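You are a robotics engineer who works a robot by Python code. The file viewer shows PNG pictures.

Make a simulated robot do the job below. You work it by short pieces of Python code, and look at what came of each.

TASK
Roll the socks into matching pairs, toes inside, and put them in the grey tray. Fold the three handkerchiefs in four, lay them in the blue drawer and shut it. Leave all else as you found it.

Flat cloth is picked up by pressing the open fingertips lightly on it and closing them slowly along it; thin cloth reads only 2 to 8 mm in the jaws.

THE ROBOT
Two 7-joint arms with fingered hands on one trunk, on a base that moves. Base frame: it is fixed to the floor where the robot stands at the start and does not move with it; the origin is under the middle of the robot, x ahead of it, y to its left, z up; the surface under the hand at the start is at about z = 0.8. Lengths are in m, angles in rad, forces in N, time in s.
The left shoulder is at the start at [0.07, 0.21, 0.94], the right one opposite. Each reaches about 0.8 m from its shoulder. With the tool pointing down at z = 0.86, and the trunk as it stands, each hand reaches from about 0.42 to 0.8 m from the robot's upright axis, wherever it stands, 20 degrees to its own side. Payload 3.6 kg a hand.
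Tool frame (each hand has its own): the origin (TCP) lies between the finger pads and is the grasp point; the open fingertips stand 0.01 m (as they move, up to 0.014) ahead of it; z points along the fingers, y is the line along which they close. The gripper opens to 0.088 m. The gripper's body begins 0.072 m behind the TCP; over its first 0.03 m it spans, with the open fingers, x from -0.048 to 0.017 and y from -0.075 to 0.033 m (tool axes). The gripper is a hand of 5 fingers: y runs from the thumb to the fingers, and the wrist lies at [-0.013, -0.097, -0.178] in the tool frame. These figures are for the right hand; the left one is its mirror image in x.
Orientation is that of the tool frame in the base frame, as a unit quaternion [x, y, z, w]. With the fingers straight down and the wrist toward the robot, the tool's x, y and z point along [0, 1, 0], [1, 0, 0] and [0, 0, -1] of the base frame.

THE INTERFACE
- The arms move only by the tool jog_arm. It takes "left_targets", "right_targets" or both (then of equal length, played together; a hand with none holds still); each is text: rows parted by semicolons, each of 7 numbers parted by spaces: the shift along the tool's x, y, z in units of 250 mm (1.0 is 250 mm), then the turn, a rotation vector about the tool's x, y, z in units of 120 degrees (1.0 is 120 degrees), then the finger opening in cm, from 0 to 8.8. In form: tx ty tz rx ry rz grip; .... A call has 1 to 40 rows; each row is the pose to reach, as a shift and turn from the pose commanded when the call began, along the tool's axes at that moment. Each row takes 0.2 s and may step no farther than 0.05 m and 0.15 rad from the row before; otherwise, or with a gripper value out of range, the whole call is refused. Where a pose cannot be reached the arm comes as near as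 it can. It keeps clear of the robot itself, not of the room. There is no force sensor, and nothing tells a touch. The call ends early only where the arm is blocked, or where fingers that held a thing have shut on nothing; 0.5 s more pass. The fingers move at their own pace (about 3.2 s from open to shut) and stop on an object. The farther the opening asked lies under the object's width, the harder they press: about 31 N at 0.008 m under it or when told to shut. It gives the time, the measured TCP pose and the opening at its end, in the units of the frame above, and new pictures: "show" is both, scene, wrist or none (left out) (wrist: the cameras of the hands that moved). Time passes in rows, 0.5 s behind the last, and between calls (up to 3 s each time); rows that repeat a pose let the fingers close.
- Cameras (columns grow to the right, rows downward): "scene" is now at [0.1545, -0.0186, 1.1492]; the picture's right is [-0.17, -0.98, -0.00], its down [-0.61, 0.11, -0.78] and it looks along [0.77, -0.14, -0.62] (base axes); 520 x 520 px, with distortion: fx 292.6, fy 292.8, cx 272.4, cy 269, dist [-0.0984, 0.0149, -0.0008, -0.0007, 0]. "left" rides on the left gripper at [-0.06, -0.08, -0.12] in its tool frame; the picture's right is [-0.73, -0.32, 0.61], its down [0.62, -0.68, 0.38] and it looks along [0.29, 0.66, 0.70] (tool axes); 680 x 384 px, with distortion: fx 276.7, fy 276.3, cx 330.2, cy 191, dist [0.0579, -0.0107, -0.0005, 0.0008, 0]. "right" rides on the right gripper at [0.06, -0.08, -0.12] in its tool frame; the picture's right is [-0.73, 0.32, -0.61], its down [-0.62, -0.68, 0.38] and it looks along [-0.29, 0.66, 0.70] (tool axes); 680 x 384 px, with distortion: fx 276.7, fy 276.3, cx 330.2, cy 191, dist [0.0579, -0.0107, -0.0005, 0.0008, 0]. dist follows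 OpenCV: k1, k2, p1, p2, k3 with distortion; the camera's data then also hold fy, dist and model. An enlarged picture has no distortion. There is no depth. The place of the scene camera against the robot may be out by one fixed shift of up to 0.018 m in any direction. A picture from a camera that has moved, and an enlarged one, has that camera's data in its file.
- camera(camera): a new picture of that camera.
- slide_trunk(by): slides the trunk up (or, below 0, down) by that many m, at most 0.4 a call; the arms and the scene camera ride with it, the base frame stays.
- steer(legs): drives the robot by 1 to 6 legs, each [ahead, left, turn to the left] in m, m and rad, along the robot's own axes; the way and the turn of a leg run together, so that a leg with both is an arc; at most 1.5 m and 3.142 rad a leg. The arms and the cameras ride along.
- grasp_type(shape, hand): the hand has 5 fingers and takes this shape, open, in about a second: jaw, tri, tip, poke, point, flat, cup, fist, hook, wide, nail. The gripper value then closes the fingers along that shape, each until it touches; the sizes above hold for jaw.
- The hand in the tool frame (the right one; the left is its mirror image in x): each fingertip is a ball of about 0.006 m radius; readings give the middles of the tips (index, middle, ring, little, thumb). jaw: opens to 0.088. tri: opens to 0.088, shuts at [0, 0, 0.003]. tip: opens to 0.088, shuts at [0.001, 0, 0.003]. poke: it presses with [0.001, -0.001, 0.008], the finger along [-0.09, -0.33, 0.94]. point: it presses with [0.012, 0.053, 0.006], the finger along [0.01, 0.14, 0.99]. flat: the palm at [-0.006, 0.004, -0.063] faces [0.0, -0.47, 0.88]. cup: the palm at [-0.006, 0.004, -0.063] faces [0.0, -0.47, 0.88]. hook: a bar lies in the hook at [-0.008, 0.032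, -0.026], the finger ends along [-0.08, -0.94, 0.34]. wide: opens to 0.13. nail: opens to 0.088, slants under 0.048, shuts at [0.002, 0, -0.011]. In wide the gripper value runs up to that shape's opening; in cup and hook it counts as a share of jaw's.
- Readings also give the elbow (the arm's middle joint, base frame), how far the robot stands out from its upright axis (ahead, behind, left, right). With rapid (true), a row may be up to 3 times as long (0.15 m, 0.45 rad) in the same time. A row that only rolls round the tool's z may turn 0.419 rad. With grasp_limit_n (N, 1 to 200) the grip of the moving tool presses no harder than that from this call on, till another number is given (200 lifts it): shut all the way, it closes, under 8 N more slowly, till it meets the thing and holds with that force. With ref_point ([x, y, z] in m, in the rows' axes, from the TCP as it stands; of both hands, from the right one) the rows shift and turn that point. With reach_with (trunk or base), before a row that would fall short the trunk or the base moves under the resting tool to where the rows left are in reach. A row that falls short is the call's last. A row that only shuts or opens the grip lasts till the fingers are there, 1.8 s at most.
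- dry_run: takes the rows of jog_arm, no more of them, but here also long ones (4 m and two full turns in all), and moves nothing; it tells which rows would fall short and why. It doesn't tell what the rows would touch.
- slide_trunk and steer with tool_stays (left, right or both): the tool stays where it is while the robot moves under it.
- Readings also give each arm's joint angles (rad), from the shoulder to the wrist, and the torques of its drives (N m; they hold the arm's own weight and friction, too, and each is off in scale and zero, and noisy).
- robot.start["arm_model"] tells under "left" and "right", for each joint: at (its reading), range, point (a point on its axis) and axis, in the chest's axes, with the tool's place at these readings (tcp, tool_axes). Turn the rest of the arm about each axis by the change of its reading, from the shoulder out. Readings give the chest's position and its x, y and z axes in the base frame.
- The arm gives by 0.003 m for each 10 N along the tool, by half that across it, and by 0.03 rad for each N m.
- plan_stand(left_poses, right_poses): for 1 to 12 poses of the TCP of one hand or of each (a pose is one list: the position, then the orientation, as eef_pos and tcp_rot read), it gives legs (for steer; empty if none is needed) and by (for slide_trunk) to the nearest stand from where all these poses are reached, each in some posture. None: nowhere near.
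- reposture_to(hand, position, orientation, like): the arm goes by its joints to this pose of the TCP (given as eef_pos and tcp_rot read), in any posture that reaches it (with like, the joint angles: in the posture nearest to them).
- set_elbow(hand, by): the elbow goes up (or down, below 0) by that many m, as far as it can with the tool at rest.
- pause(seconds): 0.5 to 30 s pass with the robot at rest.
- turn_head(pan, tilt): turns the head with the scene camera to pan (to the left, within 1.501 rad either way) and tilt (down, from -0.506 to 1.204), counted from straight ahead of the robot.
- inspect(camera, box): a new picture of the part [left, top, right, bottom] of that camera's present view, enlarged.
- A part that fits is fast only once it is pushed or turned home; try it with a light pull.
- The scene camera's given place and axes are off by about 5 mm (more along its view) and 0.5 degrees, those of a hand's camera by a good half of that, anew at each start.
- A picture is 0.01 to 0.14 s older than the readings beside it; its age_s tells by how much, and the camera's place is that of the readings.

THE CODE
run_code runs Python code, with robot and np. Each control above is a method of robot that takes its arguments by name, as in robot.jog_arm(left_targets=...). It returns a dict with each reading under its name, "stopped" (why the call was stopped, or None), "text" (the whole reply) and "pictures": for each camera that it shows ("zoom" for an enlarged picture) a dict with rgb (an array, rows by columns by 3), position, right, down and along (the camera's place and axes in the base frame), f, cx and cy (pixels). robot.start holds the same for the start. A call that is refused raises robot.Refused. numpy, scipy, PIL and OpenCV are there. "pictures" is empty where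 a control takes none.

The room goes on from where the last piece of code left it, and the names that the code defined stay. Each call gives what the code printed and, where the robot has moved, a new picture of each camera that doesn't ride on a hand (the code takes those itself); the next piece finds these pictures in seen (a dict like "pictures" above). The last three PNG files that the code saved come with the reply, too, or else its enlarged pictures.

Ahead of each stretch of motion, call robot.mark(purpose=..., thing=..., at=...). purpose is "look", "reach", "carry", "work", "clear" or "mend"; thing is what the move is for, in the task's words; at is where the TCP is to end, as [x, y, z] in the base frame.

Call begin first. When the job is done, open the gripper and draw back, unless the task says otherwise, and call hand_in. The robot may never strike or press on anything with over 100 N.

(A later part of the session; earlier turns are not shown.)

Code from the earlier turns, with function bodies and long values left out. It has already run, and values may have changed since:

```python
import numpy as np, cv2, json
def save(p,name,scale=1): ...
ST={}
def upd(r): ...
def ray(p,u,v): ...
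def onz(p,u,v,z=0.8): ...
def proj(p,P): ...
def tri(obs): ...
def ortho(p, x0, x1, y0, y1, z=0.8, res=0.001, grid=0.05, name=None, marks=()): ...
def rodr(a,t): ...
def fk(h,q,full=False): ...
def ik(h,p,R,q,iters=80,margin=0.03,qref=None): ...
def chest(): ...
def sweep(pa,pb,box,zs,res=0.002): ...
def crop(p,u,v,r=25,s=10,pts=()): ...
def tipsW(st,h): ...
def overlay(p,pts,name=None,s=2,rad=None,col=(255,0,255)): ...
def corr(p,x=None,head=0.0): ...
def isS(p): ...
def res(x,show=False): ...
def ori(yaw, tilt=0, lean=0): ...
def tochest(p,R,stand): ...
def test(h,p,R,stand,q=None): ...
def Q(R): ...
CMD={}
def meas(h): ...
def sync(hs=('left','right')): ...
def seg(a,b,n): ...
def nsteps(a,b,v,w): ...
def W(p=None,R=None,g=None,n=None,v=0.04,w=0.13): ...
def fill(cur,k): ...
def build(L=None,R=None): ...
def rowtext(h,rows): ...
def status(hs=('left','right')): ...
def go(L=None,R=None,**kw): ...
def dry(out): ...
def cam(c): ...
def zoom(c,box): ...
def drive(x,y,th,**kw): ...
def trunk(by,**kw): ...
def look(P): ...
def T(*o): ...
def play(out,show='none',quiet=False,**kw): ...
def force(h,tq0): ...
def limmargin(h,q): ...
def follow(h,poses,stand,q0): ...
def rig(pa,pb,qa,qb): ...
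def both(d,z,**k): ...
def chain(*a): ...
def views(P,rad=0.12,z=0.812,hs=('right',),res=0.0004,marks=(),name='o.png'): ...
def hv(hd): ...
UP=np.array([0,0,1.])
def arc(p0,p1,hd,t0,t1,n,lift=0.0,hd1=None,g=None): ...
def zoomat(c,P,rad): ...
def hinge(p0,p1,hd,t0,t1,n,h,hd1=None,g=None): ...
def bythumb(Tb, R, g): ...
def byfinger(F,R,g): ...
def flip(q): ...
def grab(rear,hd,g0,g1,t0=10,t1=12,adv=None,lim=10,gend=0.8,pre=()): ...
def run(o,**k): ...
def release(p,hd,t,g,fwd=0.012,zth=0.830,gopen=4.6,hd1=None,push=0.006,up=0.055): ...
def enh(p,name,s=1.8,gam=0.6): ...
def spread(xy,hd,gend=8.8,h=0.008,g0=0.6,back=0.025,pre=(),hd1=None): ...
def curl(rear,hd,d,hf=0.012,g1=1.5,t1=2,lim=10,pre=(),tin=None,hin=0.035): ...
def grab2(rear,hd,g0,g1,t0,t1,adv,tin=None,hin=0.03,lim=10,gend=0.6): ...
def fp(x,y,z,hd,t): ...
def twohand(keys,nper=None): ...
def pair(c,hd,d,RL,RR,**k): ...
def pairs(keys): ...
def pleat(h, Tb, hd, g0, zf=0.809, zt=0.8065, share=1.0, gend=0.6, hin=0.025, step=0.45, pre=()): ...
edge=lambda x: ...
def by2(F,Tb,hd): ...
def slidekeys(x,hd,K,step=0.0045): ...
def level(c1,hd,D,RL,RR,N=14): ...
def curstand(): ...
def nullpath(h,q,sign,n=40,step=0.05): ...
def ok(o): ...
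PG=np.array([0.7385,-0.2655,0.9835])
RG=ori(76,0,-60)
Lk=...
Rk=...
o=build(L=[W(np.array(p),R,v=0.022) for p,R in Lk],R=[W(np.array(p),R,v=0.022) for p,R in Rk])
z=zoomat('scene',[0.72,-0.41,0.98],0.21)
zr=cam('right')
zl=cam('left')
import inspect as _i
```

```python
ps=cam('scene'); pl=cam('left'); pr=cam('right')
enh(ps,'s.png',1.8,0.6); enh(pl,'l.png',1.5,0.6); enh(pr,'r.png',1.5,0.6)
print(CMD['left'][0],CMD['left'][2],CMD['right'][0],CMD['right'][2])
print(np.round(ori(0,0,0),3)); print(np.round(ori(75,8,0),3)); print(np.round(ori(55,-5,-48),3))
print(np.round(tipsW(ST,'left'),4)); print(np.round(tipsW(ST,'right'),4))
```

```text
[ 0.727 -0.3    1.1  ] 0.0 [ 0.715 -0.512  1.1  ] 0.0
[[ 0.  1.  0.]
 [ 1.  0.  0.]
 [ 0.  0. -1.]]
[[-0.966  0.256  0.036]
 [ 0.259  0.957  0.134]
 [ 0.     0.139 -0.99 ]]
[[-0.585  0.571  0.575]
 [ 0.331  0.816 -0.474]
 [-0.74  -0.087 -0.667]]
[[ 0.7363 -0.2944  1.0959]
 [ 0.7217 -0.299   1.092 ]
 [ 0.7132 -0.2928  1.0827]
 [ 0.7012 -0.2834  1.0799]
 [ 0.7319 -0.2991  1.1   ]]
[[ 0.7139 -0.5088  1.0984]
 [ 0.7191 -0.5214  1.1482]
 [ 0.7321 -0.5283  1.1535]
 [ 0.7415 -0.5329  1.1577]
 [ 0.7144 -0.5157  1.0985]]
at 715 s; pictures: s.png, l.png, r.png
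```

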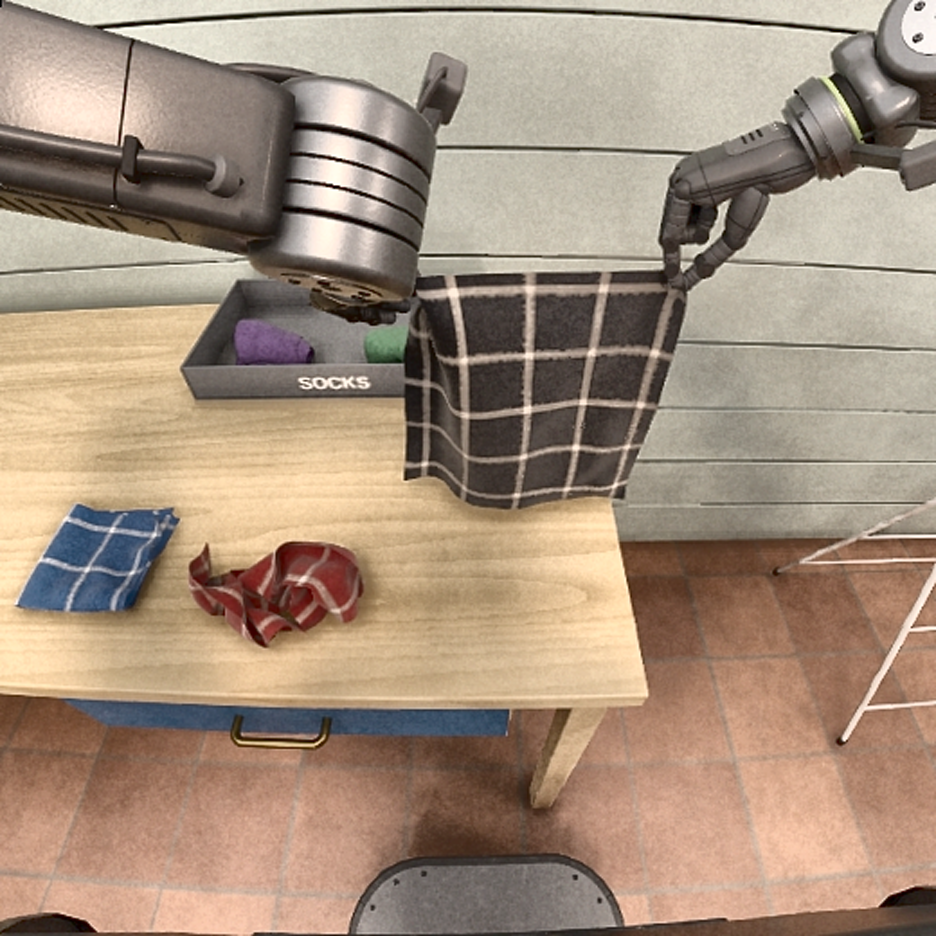

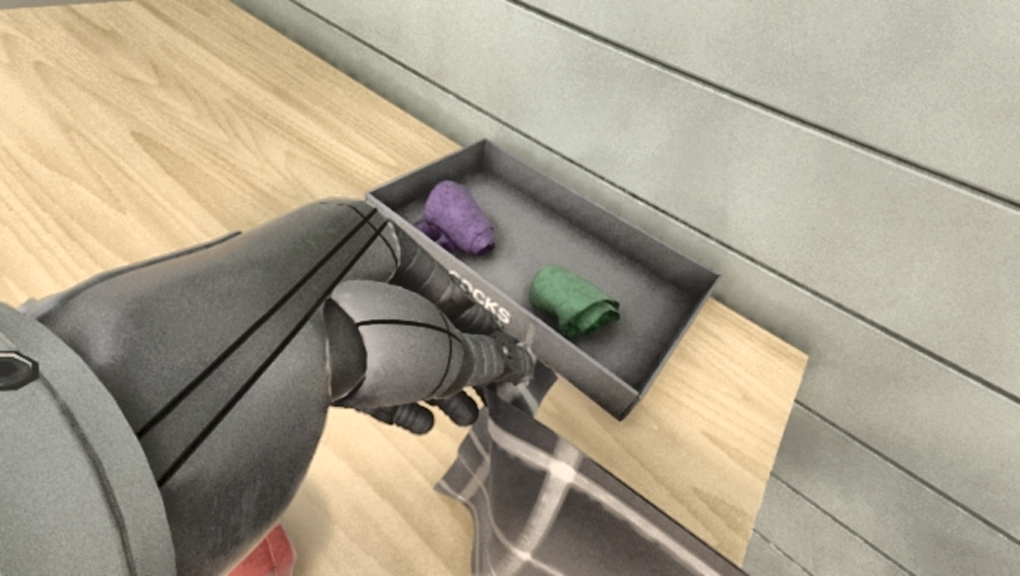

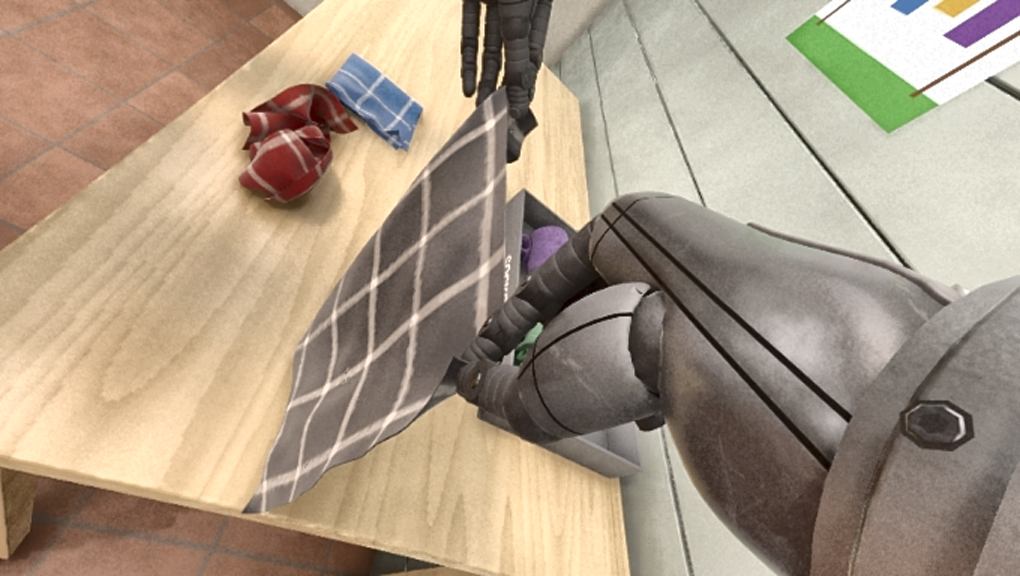

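```python
BR=T((ps,625,499,1.8),(pr,247,511,1.5))
BL=T((ps,405,479,1.8),(pl,435,487,1.5))
print('stripe3 bottom'); T((ps,516,506,1.8),(pr,288,402,1.5))
RL0=CMD['left'][1].copy(); RR0=CMD['right'][1].copy()
u=hv(-3.5); n_=hv(86.5); D=0.212
def key(x,z,RL,RR,off=0.014,D=D,**k):
    pr_=np.array([x,edge(x)-off,z]); return W(pr_+D*n_,RL,**k),W(pr_,RR,**k)
for RLa,RLb in [((55,-5,-48),(55,-5,-48)),((50,0,-40),(50,0,-35)),((45,5,-35),(40,10,-30)),((60,0,-40),(60,0,-30)),((30,10,-30),(30,10,-20))]:
    RL=ori(*RLa); RL2=ori(*RLb)
    ks=[key(0.685,1.075,RL,RR0),key(0.70,1.05,RL,RR0),key(0.89,0.925,RL,RR0),key(0.845,0.918,RL,RR0),key(0.795,0.903,RL2,RR0),key(0.76,0.875,RL2,RR0),key(0.736,0.847,RL2,RR0),key(0.727,0.829,RL2,RR0)]
    o=pairs(ks); print(RLa,RLb,ok(o))
```

```text
[ 0.7147 -0.5196  0.8291] [0.8 0.8]
[ 0.7418 -0.2679  0.8532] [0.7 0.7]
stripe3 bottom
[ 0.7331 -0.407   0.7863] [16.2 16.2]
(55, -5, -48) (55, -5, -48) (False, 'left hand would fall short: row 1, 2, 3, 4, 15, 16, 17 (row 1: joint 6, 7 at its end (1 is at the shoulder); short by 0.011 m and 0.0 rad; another posture of the arm reac')
(50, 0, -40) (50, 0, -35) (False, 'right hand would fall short: row 9 (row 9: joint 6 at its end (1 is at the shoulder); short by 0.021 m and 0.0 rad; another posture of the arm reaches the last pose; with')
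(45, 5, -35) (40, 10, -30) (False, 'right hand would fall short: row 10 (row 10: joint 6 at its end (1 is at the shoulder); short by 0.021 m and 0.0 rad; another posture of the arm reaches the last pose; wi')
(60, 0, -40) (60, 0, -30) (False, 'left hand would fall short: row 2, 3, 4, 16, 17 (row 2: joint 6, 7 at its end (1 is at the shoulder); short by 0.022 m and 0.087 rad; another posture of the arm reaches t')
(30, 10, -30) (30, 10, -20) (False, 'right hand would fall short: row 12 (row 12: joint 6 at its end (1 is at the shoulder); short by 0.021 m and 0.0 rad; another posture of the arm reaches the last pose; wi')
at 715 s; pictures: scene
```

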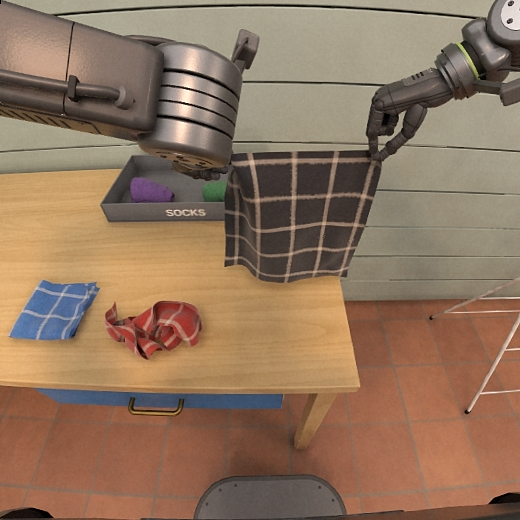

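```python
z1=zoomat('scene',CMD['right'][0],0.05); z2=zoomat('right',CMD['right'][0],0.04); z3=zoomat('left',CMD['left'][0],0.07)
enh(z1,'a.png',1.2); enh(z2,'b.png',1.2); enh(z3,'c.png',1.2)
XS=[(0.685,1.075),(0.70,1.05),(0.80,0.98),(0.89,0.925),(0.845,0.918),(0.795,0.903),(0.76,0.875),(0.736,0.847),(0.727,0.829)]
st=curstand()
for h,c in (('right',[(75,8,0),(75,8,-15),(75,8,-30),(60,15,-15),(50,20,-10),(45,25,-20),(30,30,0),(20,30,0)]),('left',[(55,-5,-48),(50,0,-40),(45,5,-35),(40,10,-30),(30,10,-30),(20,20,-20),(10,20,-20)])):
    for a in c:
        poses=[(np.array([x,edge(x)-0.014,z])+(D*n_ if h=='left' else 0),ori(*a)) for x,z in XS]
        Q,E=follow(h,poses,st,ST[h+'_joint angles']); print(h,a,np.round(E*1000).astype(int),'q6',np.round(Q[:,5],2),'q7',np.round(Q[[0,3,8],6],2))
```

```text
right (75, 8, 0) [ 0  0  0 23  0  0  0  0  0] q6 [-1.06 -1.02 -1.08 -1.38 -1.15 -0.94 -0.81 -0.72 -0.68] q7 [-0.82 -1.51 -1.3 ]
right (75, 8, -15) [0 0 0 0 0 0 0 0 0] q6 [-0.85 -0.8  -0.77 -0.95 -0.78 -0.63 -0.52 -0.43 -0.38] q7 [-0.75 -1.46 -1.16]
right (75, 8, -30) [0 0 0 0 0 0 0 0 0] q6 [-0.67 -0.6  -0.47 -0.58 -0.44 -0.3  -0.13  0.05  0.1 ] q7 [-0.59 -1.39 -1.38]
right (60, 15, -15) [0 0 0 0 0 0 0 0 0] q6 [-0.63 -0.57 -0.46 -0.6  -0.46 -0.31 -0.16 -0.01  0.08] q7 [-0.32 -1.12 -0.62]
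right (50, 20, -10) [0 0 0 0 0 0 0 0 0] q6 [-0.54 -0.46 -0.33 -0.47 -0.33 -0.15  0.09  0.16  0.2 ] q7 [-0.02 -0.9  -0.79]
right (45, 25, -20) [0 0 0 0 0 0 0 0 0] q6 [-0.56 -0.51 -0.3  -0.06 -0.21 -0.34 -0.4  -0.43 -0.44] q7 [0.63 0.93 1.09]
right (30, 30, 0) [0 0 0 0 0 0 0 0 0] q6 [-0.46 -0.41 -0.2   0.03 -0.11 -0.24 -0.3  -0.32 -0.32] q7 [0.87 1.22 1.32]
right (20, 30, 0) [0 0 0 0 0 0 0 0 0] q6 [-0.68 -0.64 -0.45 -0.24 -0.36 -0.48 -0.55 -0.6  -0.62] q7 [1.23 1.61 1.77]
left (55, -5, -48) [31 33  0  0  0  2 24 36 39] q6 [-1.38 -1.38 -1.33 -1.08 -1.19 -1.38 -1.38 -1.38 -1.38] q7 [2.97 2.84 2.97]
left (50, 0, -40) [ 0  0  0  0  0  0  1 17 23] q6 [-1.38 -1.35 -1.17 -0.96 -1.05 -1.22 -1.38 -1.38 -1.38] q7 [2.93 2.71 2.97]
left (45, 5, -35) [ 0  0  0  0  0  0  0  4 10] q6 [-1.37 -1.34 -1.16 -0.96 -1.05 -1.16 -1.29 -1.38 -1.38] q7 [2.78 2.57 2.97]
left (40, 10, -30) [0 0 0 0 0 0 0 0 0] q6 [-1.37 -1.34 -1.16 -0.97 -1.06 -1.17 -1.25 -1.34 -1.38] q7 [2.66 2.46 2.97]
left (30, 10, -30) [0 0 0 0 0 0 0 0 0] q6 [-1.23 -1.21 -1.03 -0.82 -0.92 -1.05 -1.15 -1.22 -1.25] q7 [2.54 2.38 2.92]
left (20, 20, -20) [0 0 0 0 0 0 0 0 0] q6 [-1.25 -1.23 -1.06 -0.84 -0.96 -1.1  -1.21 -1.29 -1.32] q7 [2.39 2.28 2.76]
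left (10, 20, -20) [0 0 0 0 0 0 0 0 0] q6 [-1.09 -1.08 -0.91 -0.68 -0.82 -0.97 -1.09 -1.17 -1.2 ] q7 [2.27 2.21 2.61]
at 715 s; pictures: a.png, b.png, c.png
```

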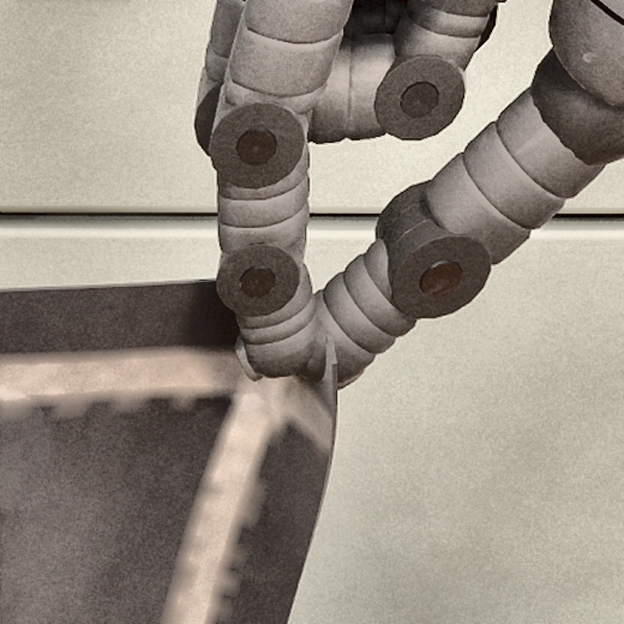

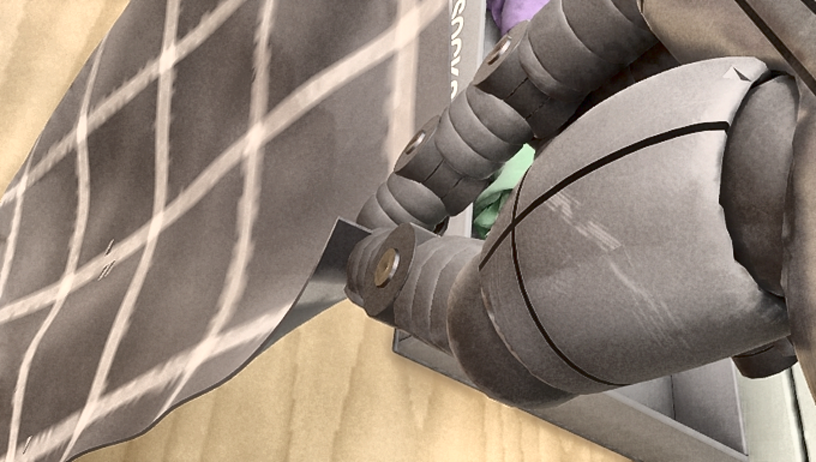

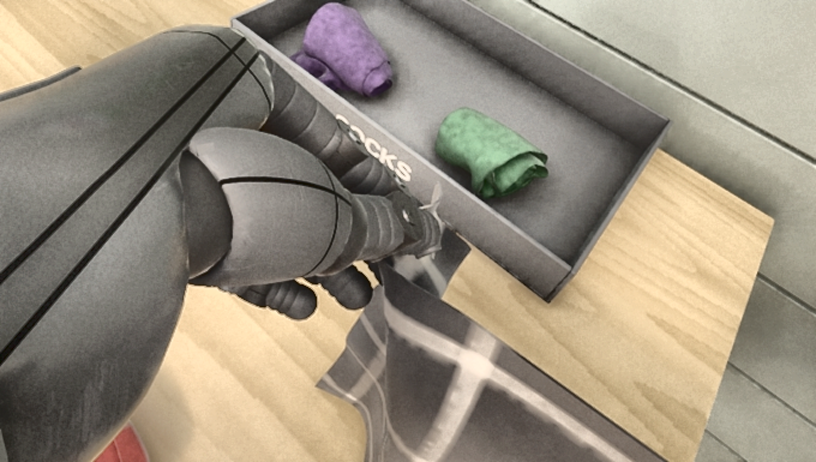

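```python
RLa=ori(45,5,-35); RRa=ori(78,8,-15)
robot.mark(purpose='work',thing='black handkerchief',at=[0.895,edge(0.895)-0.014,0.925])
ks=[key(0.69,1.085,RLa,RRa,v=0.012),key(0.692,1.07,RLa,RRa,v=0.008),key(0.71,1.048,RLa,RRa,v=0.012),key(0.80,0.985,RLa,RRa,v=0.016),key(0.895,0.925,RLa,RRa,v=0.016)]
o=pairs(ks); print(ok(o),len(o['left']))
run(o)
ps=cam('scene'); pl=cam('left'); pr=cam('right')
z1=zoomat('scene',[0.8,-0.40,0.85],0.2); enh(z1,'s.png',1.6); enh(pl,'l.png',1.5,0.6); enh(pr,'r.png',1.5,0.6)
```

```text
(True, 'every row is in reach') 23
left p [ 0.908  -0.3241  0.9251] err mm [0.1 0.2 0.1] 0.2deg w 0.0 q [ 1.72  0.22 -1.99  1.3   0.82 -1.1   2.44] elb [0.584, -0.094, 1.143]
right p [ 0.8942 -0.5353  0.9257] err mm [-0.8  0.6  0.7] 0.3deg w 0.0004 q [ 1.6   0.48 -1.78  0.72  2.47 -1.   -1.5 ] elb [0.54, -0.671, 1.114]
at 721 s; pictures: scene, s.png, l.png, r.png
```

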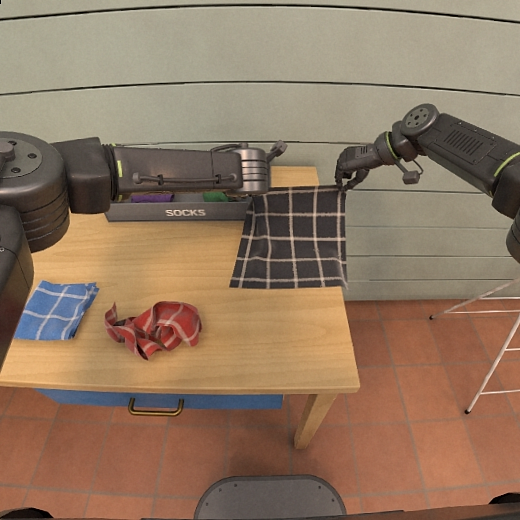

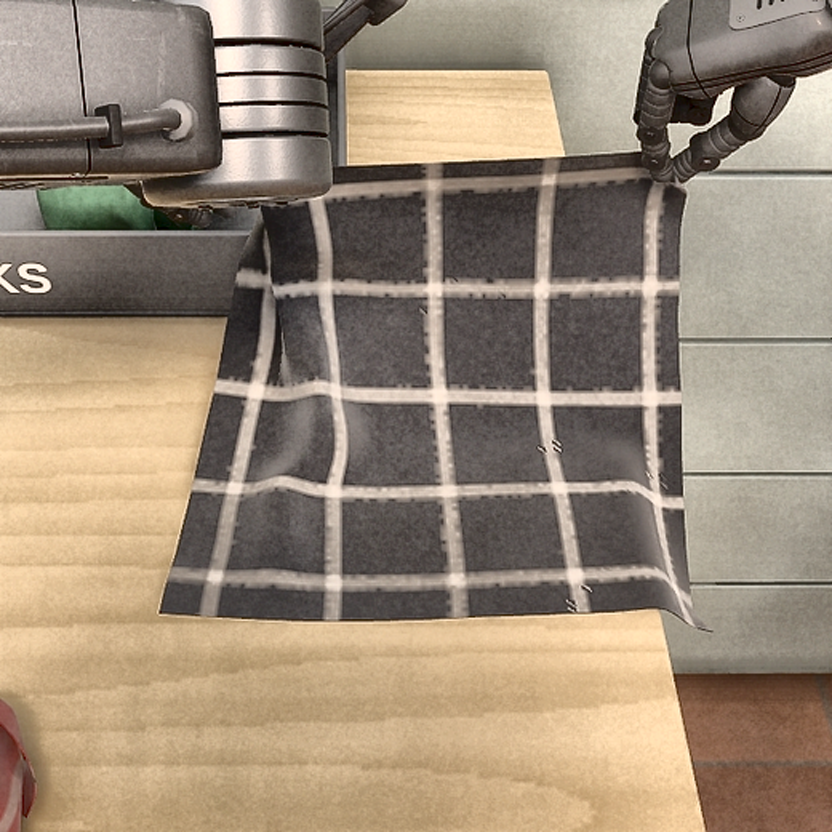

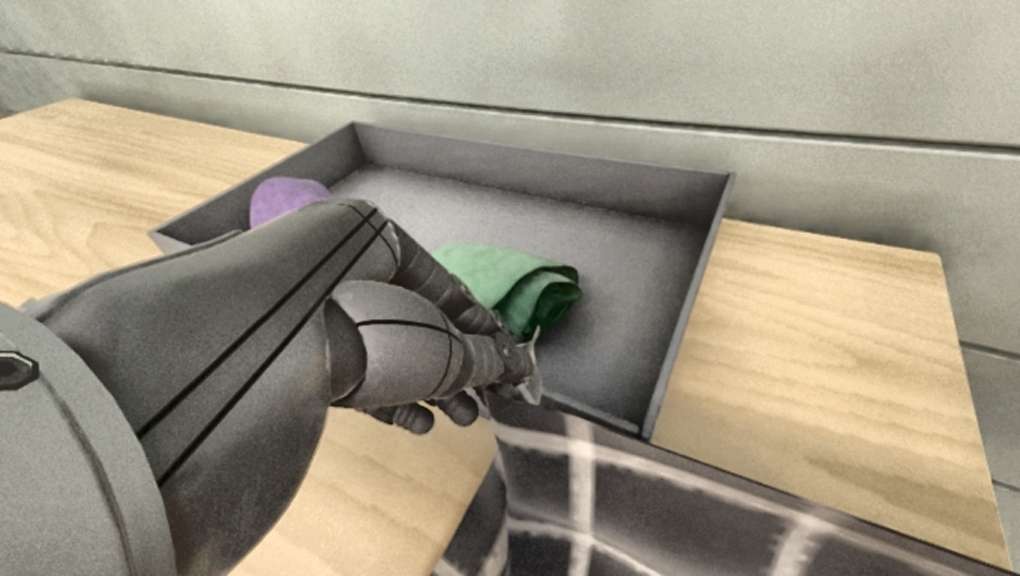

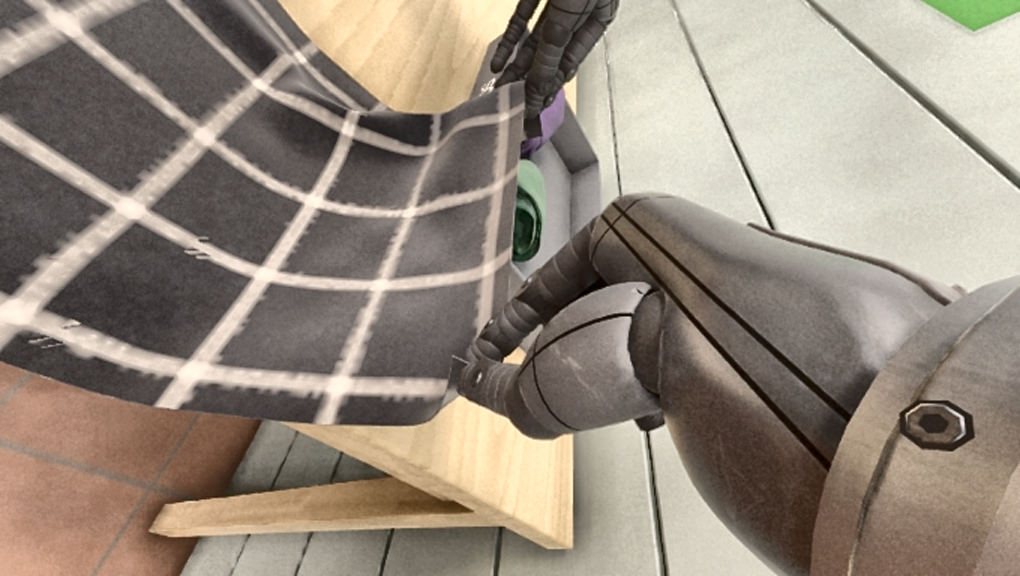

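```python
f=lambda u,v,z=0.804,s=1.6,p=None: onz(z1 if p is None else p,u/s-0.5+0.5/s,v/s-0.5+0.5/s,z)
for nme,(u_,v_) in dict(cornerL=(160,612),x11=(214,577),x12=(334,583),x13=(456,581),x14=(575,577),x15=(675,582),e2=(331,620),e3=(460,618),e4=(583,612),x21=(236,489),x22=(334,490),x23=(447,491),x24=(559,488),tabedge=(663,612),tab2=(706,830)).items():
    print(nme,np.round(f(u_,v_),4))
print('cornerR',f(712,631,0.78))
ortho(z1,0.66,0.95,-0.60,-0.22,z=0.804,res=0.0004,grid=0.02,name='o.png')
```

```text
cornerL [ 0.7264 -0.2718  0.804 ]
x11 [ 0.7462 -0.2975  0.804 ]
x12 [ 0.7385 -0.3556  0.804 ]
x13 [ 0.7358 -0.4148  0.804 ]
x14 [ 0.7344 -0.4731  0.804 ]
x15 [ 0.728  -0.5211  0.804 ]
e2 [ 0.7161 -0.3527  0.804 ]
e3 [ 0.7132 -0.4139  0.804 ]
e4 [ 0.7128 -0.4729  0.804 ]
x21 [ 0.8043 -0.3089  0.804 ]
x22 [ 0.8002 -0.3594  0.804 ]
x23 [ 0.7956 -0.4176  0.804 ]
x24 [ 0.7939 -0.4758  0.804 ]
tabedge [ 0.7102 -0.5111  0.804 ]
tab2 [ 0.5953 -0.5027  0.804 ]
cornerR [ 0.7149 -0.5412  0.78  ]
at 721 s; pictures: o.png
```

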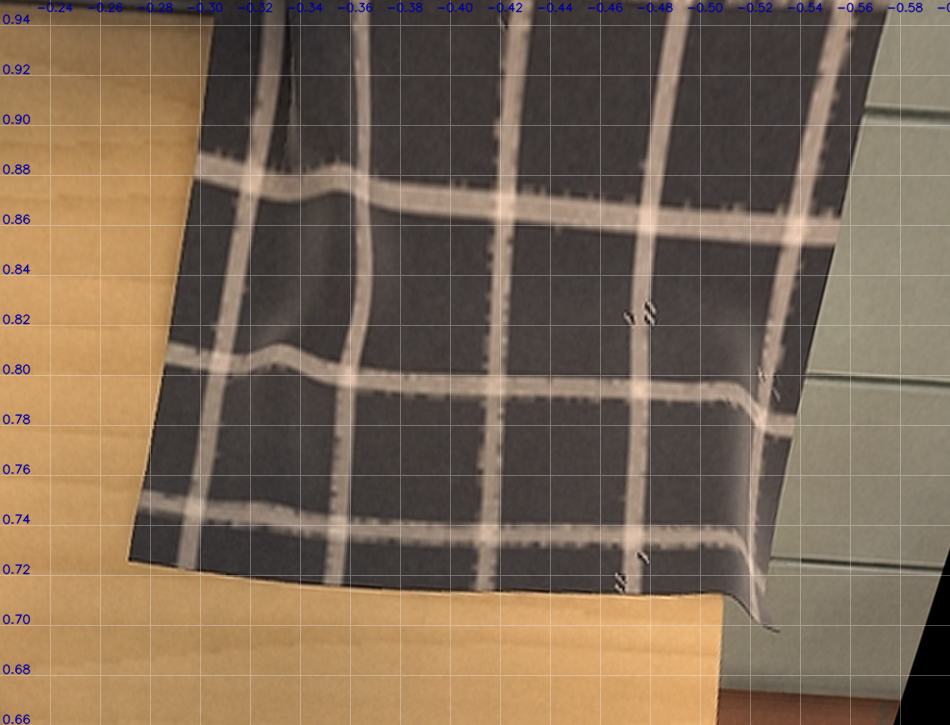

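```python
RLb=ori(40,10,-30); RRb=ori(80,8,-15)
def key2(x,y,z,hd,RL,RR,D=0.212,dzl=0,**k):
    p=np.array([x,y,z]); return W(p+D*hv(hd)+dzl*UP,RL,**k),W(p,RR,**k)
robot.mark(purpose='work',thing='black handkerchief',at=[0.727,-0.532,0.824])
ks=[key2(0.85,-0.535,0.920,87,RLa,RRa,v=0.014),key2(0.797,-0.534,0.905,87.5,RLb,RRb,v=0.014),key2(0.762,-0.533,0.877,88,RLb,RRb,v=0.012),key2(0.738,-0.532,0.848,88.5,RLb,RRb,v=0.010),key2(0.728,-0.532,0.827,88.7,RLb,RRb,v=0.007)]
o=pairs(ks); print(ok(o),len(o['left']))
run(o)
ps=cam('scene'); pl=cam('left'); pr=cam('right')
z1=zoomat('scene',[0.78,-0.41,0.81],0.18); enh(z1,'s.png',1.6); enh(pl,'l.png',1.5,0.6); enh(pr,'r.png',1.5,0.6)
```

```text
(True, 'every row is in reach') 21
left p [ 0.7321 -0.3193  0.8274] err mm [-0.7  0.8  0.4] 0.3deg w 0.0 q [ 1.78  0.19 -2.3   1.95  0.63 -1.41  2.99] elb [0.583, -0.099, 1.15]
right p [ 0.7275 -0.5316  0.8271] err mm [-0.5  0.4  0.1] 0.5deg w 0.0004 q [ 1.59  0.98 -1.97  1.7   2.18 -0.5  -1.25] elb [0.443, -0.791, 1.099]
at 727 s; pictures: scene, s.png, l.png, r.png
```

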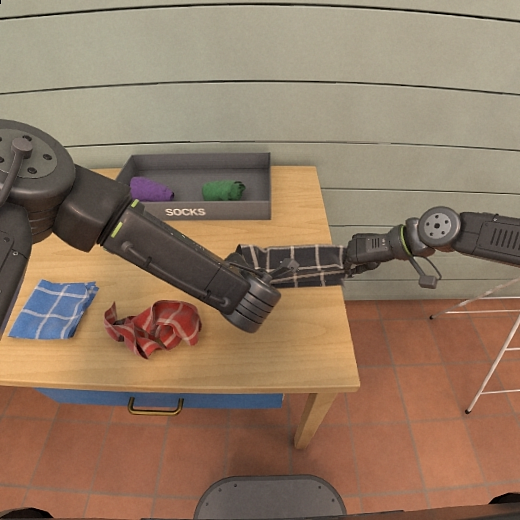

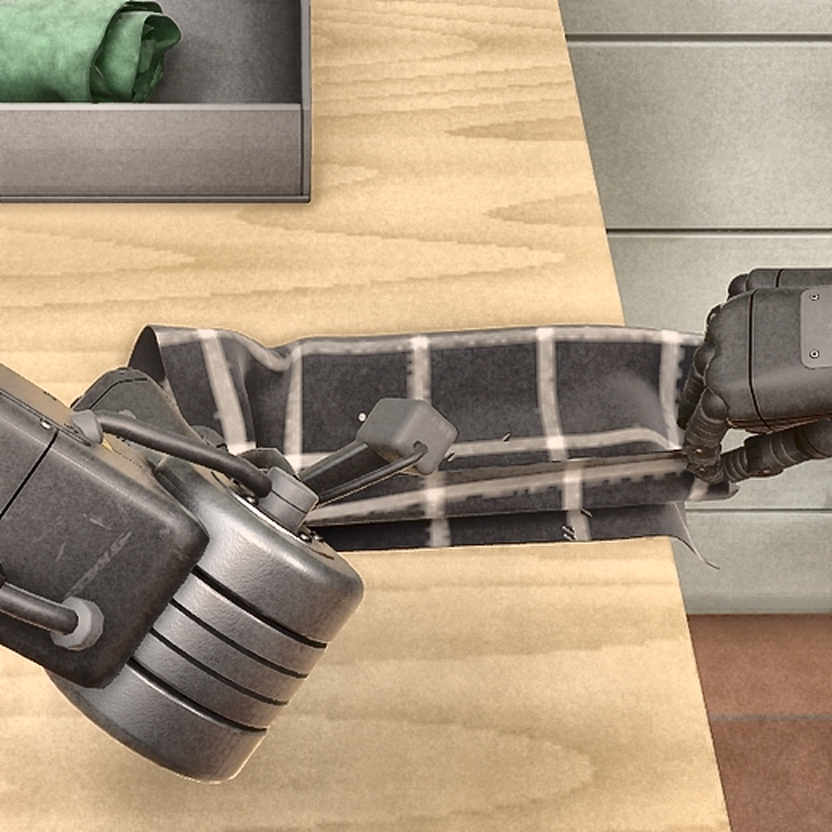

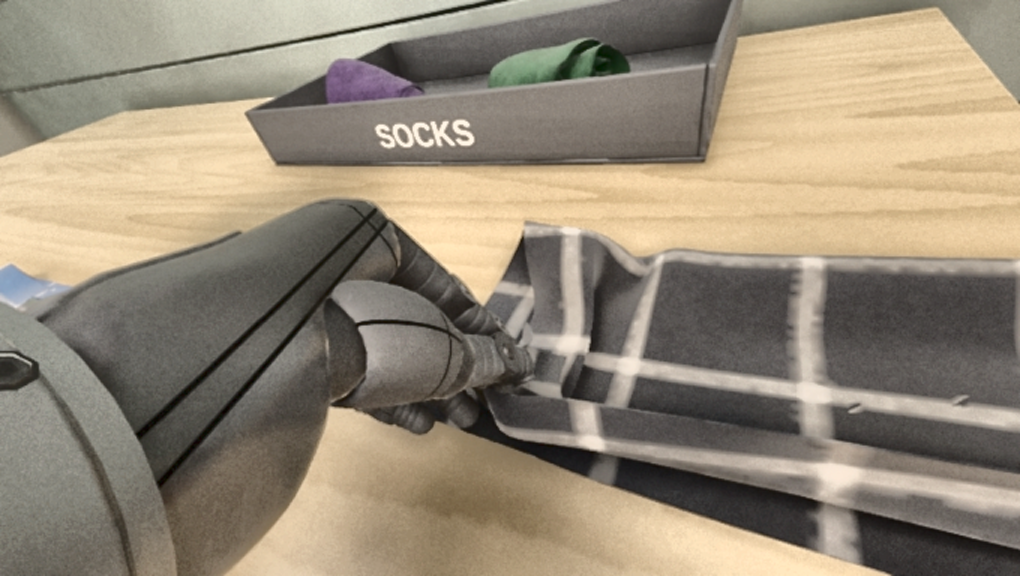

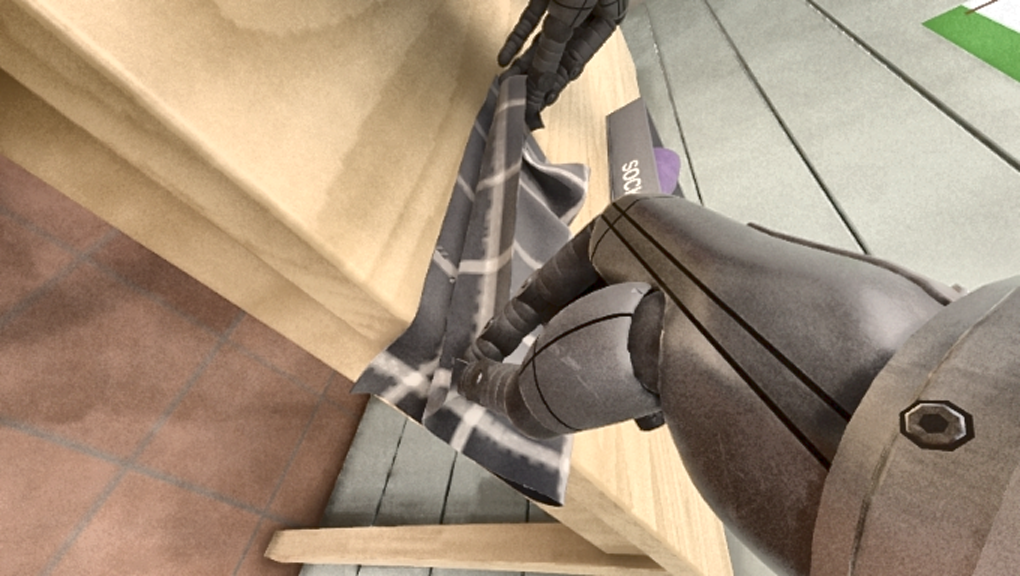

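```python
print('cross s1xs3'); T((pl,835,478,1.5),(z1,435,495,1.6),(pr,490,176,1.5))
print('top edge s3'); T((pl,822,443,1.5),(z1,435,472,1.6),(pr,512,164,1.5))
print('cross s2xs3'); T((pl,815,392,1.5),(z1,428,449,1.6))
print('cross s1xs4'); T((z1,571,477,1.6),(pr,486,264,1.5))
print('cross s1xs2'); T((pl,591,442,1.5),(pr,508,105,1.5))
print('fold s3'); T((pl,810,262,1.5),(z1,421,342,1.6))
print('fold Lend'); T((pl,526,222,1.5),(z1,148,326,1.6),(pr,586,165,1.5))
z2=zoomat('left',CMD['left'][0]+[0.01,0,0],0.06); enh(z2,'a.png',1.4); z3=zoomat('right',CMD['left'][0]+[0.01,-0.03,0],0.08); enh(z3,'b.png',1.4)
```

```text
cross s1xs3
[ 0.7243 -0.4134  0.818 ] [1.4 4.2 3.3]
top edge s3
[ 0.7257 -0.4104  0.831 ] [1.3 4.2 3. ]
cross s2xs3
[ 0.7373 -0.409   0.8364] [1.3 1.3]
cross s1xs4
[ 0.7346 -0.4707  0.8153] [2.3 2.3]
cross s1xs2
[ 0.7141 -0.3543  0.8246] [1.6 1.6]
fold s3
[ 0.8262 -0.4196  0.8107] [1.1 1.1]
fold Lend
[ 0.8178 -0.296   0.8333] [1.8 3.  3.4]
at 727 s; pictures: a.png, b.png
```

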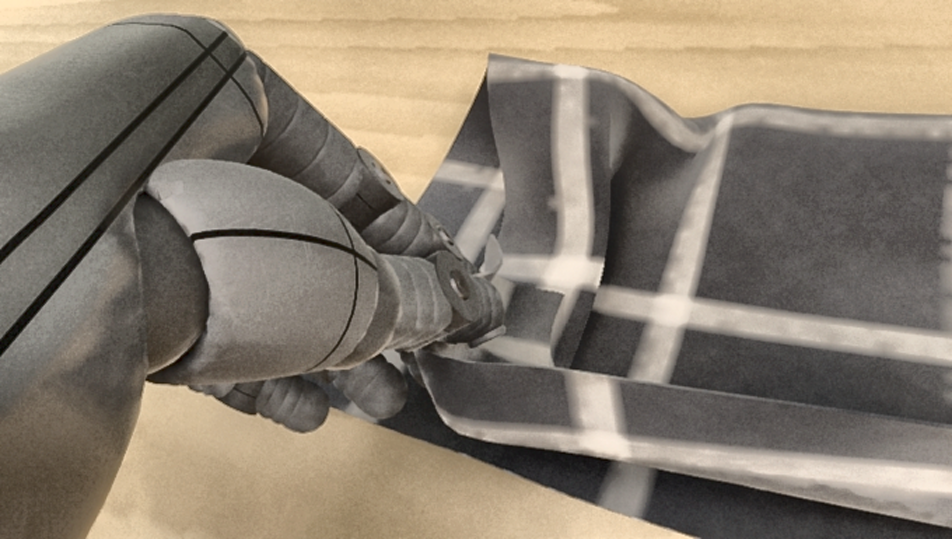

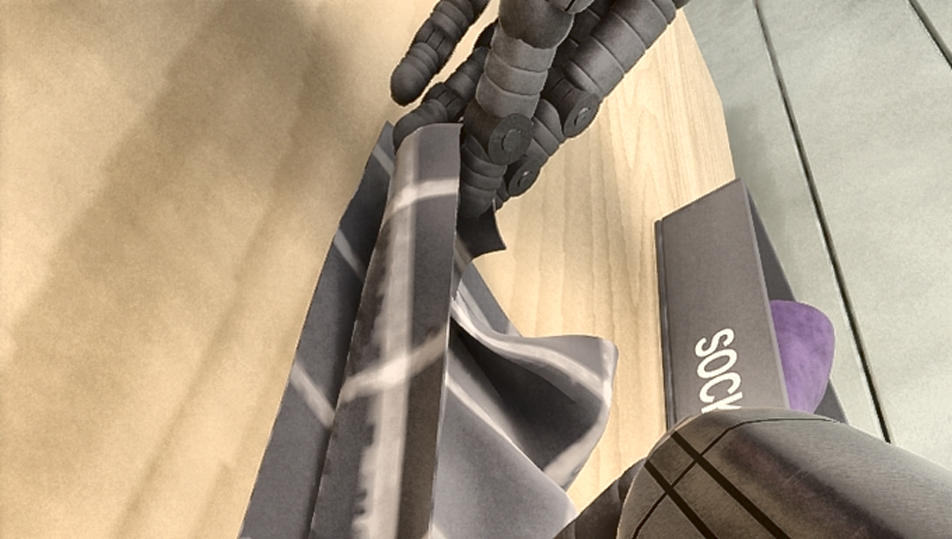

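```python
print(f(421,342,0.815),f(545,338,0.815),f(668,342,0.812), 'near edge',f(435,547),f(585,541))
Tb=tipsW(ST,'left')[4]; print(Tb)
robot.mark(purpose='clear',thing='black handkerchief',at=[0.745,-0.305,0.83])
ks=[]
for s in np.arange(1,8)/7:
    R=ori(40-4*s,10+8*s,-30+4*s); g=3.2*s
    ks.append(W(bythumb(Tb+s*np.array([-0.002,0,-0.004]),R,g),R,g))
o=build(L=ks+[W(n=2)]); print(ok(o))
run(o)
z2=zoomat('left',CMD['left'][0],0.08); enh(z2,'a.png',1.4); z3=zoomat('right',CMD['left'][0]+[0.01,-0.03,0],0.08); enh(z3,'b.png',1.4)
print(np.round(tipsW(ST,'left'),4))
```

```text
[ 0.8225 -0.4179  0.815 ] [ 0.8214 -0.4749  0.815 ] [ 0.818  -0.5319  0.812 ] near edge [ 0.7132 -0.4115  0.804 ] [ 0.7121 -0.4741  0.804 ]
[ 0.7365 -0.3206  0.8274]
(True, 'every row is in reach')
left p [ 0.7502 -0.3069  0.8323] err mm [-0.7  0.8  0.3] 0.2deg w 0.0322 q [ 1.81  0.14 -2.39  1.91  0.59 -1.42  2.93] elb [0.582, -0.112, 1.161]
[[ 0.7715 -0.299   0.8399]
 [ 0.7642 -0.2877  0.832 ]
 [ 0.7587 -0.2752  0.8308]
 [ 0.7493 -0.2629  0.8331]
 [ 0.7328 -0.3208  0.8239]]
at 729 s; pictures: scene, a.png, b.png
```

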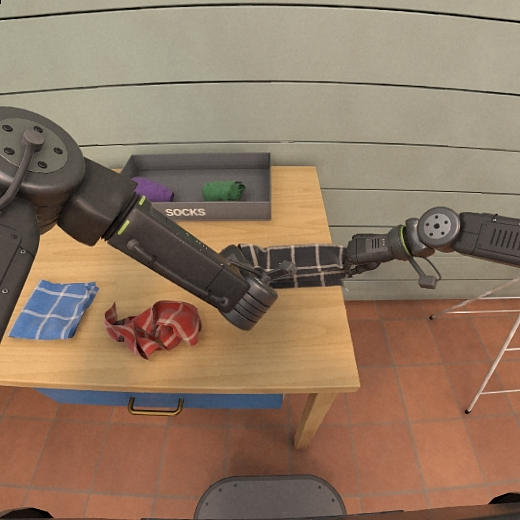

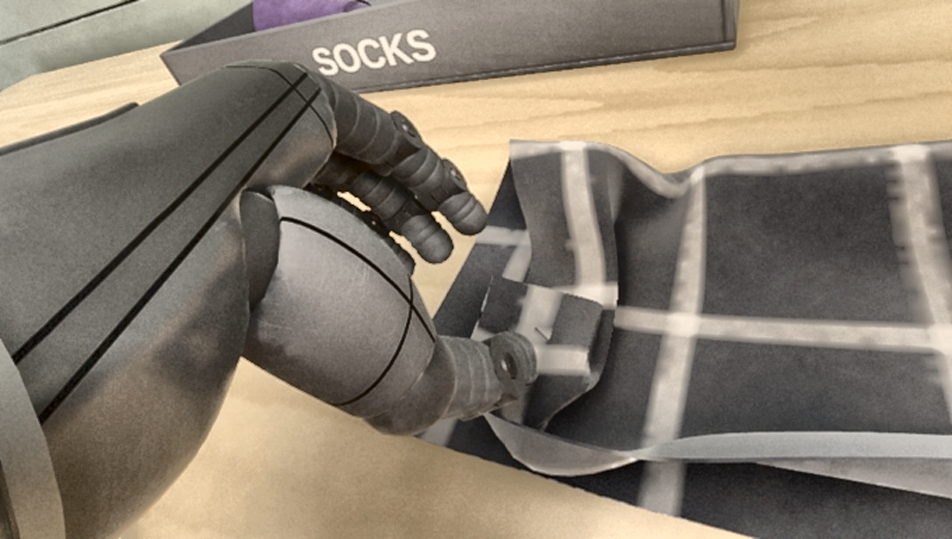

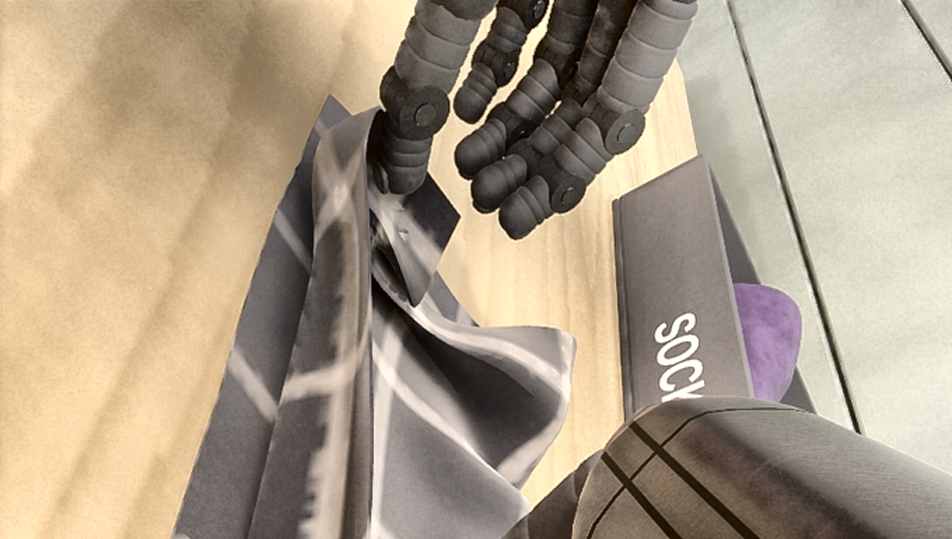

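```python
za=zoomat('left',[0.755,-0.32,0.82],0.04); zb=zoomat('right',[0.75,-0.32,0.82],0.045)
enh(za,'a.png',1.4); enh(zb,'b.png',1.4)
print('corner'); C=T((z2,492,277,1.4),(z3,460,215,1.4))
print('side end'); C2=T((z2,605,305,1.4),(z3,417,305,1.4))
print('top edge'); C3=T((z2,475,330,1.4),(z3,428,172,1.4))
print('loop top'); C4=T((z2,511,141,1.4),(z3,577,338,1.4))
```

```text
corner
[ 0.7575 -0.3083  0.8256] [1.3 1.3]
side end
[ 0.7609 -0.339   0.8114] [0.9 0.9]
top edge
[ 0.7403 -0.3087  0.8241] [2.4 2.4]
loop top
[ 0.8194 -0.2984  0.8339] [0.8 0.8]
at 729 s; pictures: a.png, b.png
```

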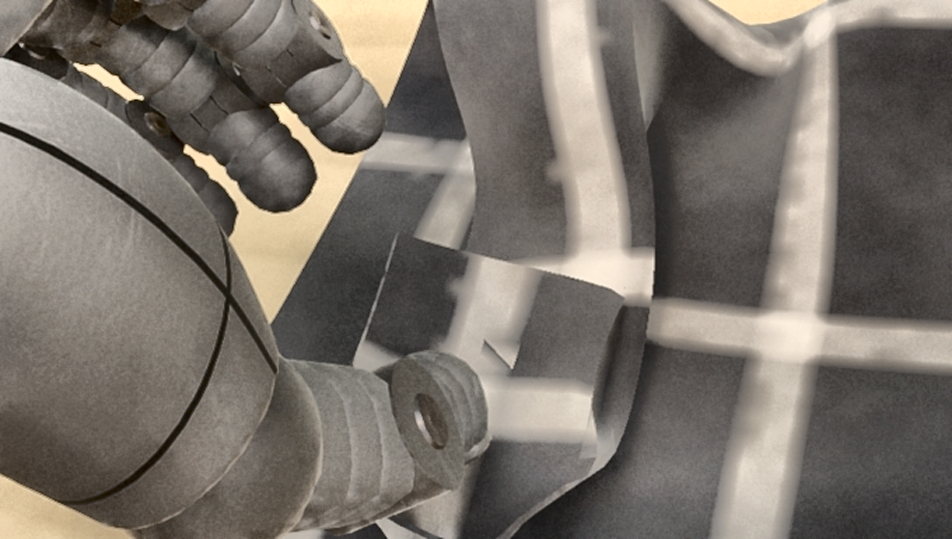

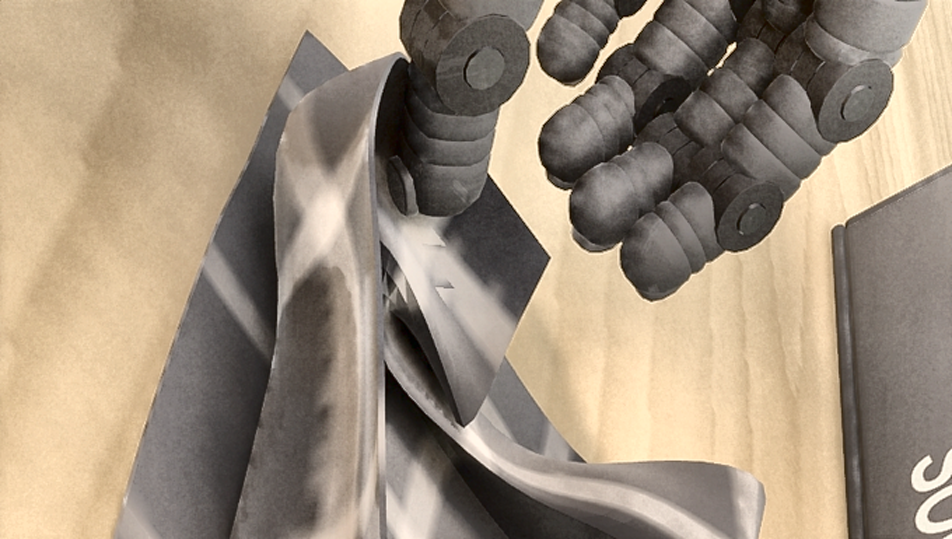

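```python
p0,R0,g0=CMD['left']
Rg=ori(-78,16,0)
ph=np.array([0.747,-0.305,0.885])
robot.mark(purpose='mend',thing='black handkerchief corner',at=ph.tolist())
o=build(L=[W(p0+[0.002,-0.002,0.02],v=0.008),W(p0+[0,0.0,0.05],ori(15,16,-15),g=4,w=0.149),W(ph,Rg,g=6,w=0.149)])
print(ok(o),len(o['left']))
for a in [(-78,16,0)]:
    R=ori(*a); print('cam',np.array([0.747,-0.315,0.816])+R@[-0.06,-0.08,-0.12])
run(o)
upd(robot.grasp_type(shape='tip',hand='left')); CMD['left'][2]=8.8
za=zoomat('left',[0.755,-0.32,0.82],0.07); zb=zoomat('right',[0.75,-0.32,0.82],0.06); z1=zoomat('scene',[0.76,-0.34,0.81],0.1)
enh(za,'a.png',1.4); enh(zb,'b.png',1.4); enh(z1,'s.png',1.4)
print(np.round(tipsW(ST,'left'),4))
```

```text
(True, 'every row is in reach') 17
cam [ 0.6654 -0.2199  0.9093]
left p [ 0.7468 -0.3039  0.8856] err mm [-0.2  1.1  0.6] 0.1deg w 0.0581 q [ 1.95  0.54 -2.41  1.61  0.15  0.4   1.49] elb [0.547, 0.006, 1.19]
[[ 0.7565 -0.3508  0.8969]
 [ 0.7523 -0.2903  0.9192]
 [ 0.7635 -0.2817  0.9263]
 [ 0.7727 -0.2775  0.9277]
 [ 0.7369 -0.2568  0.8716]]
at 734 s; pictures: scene, a.png, b.png, s.png
```

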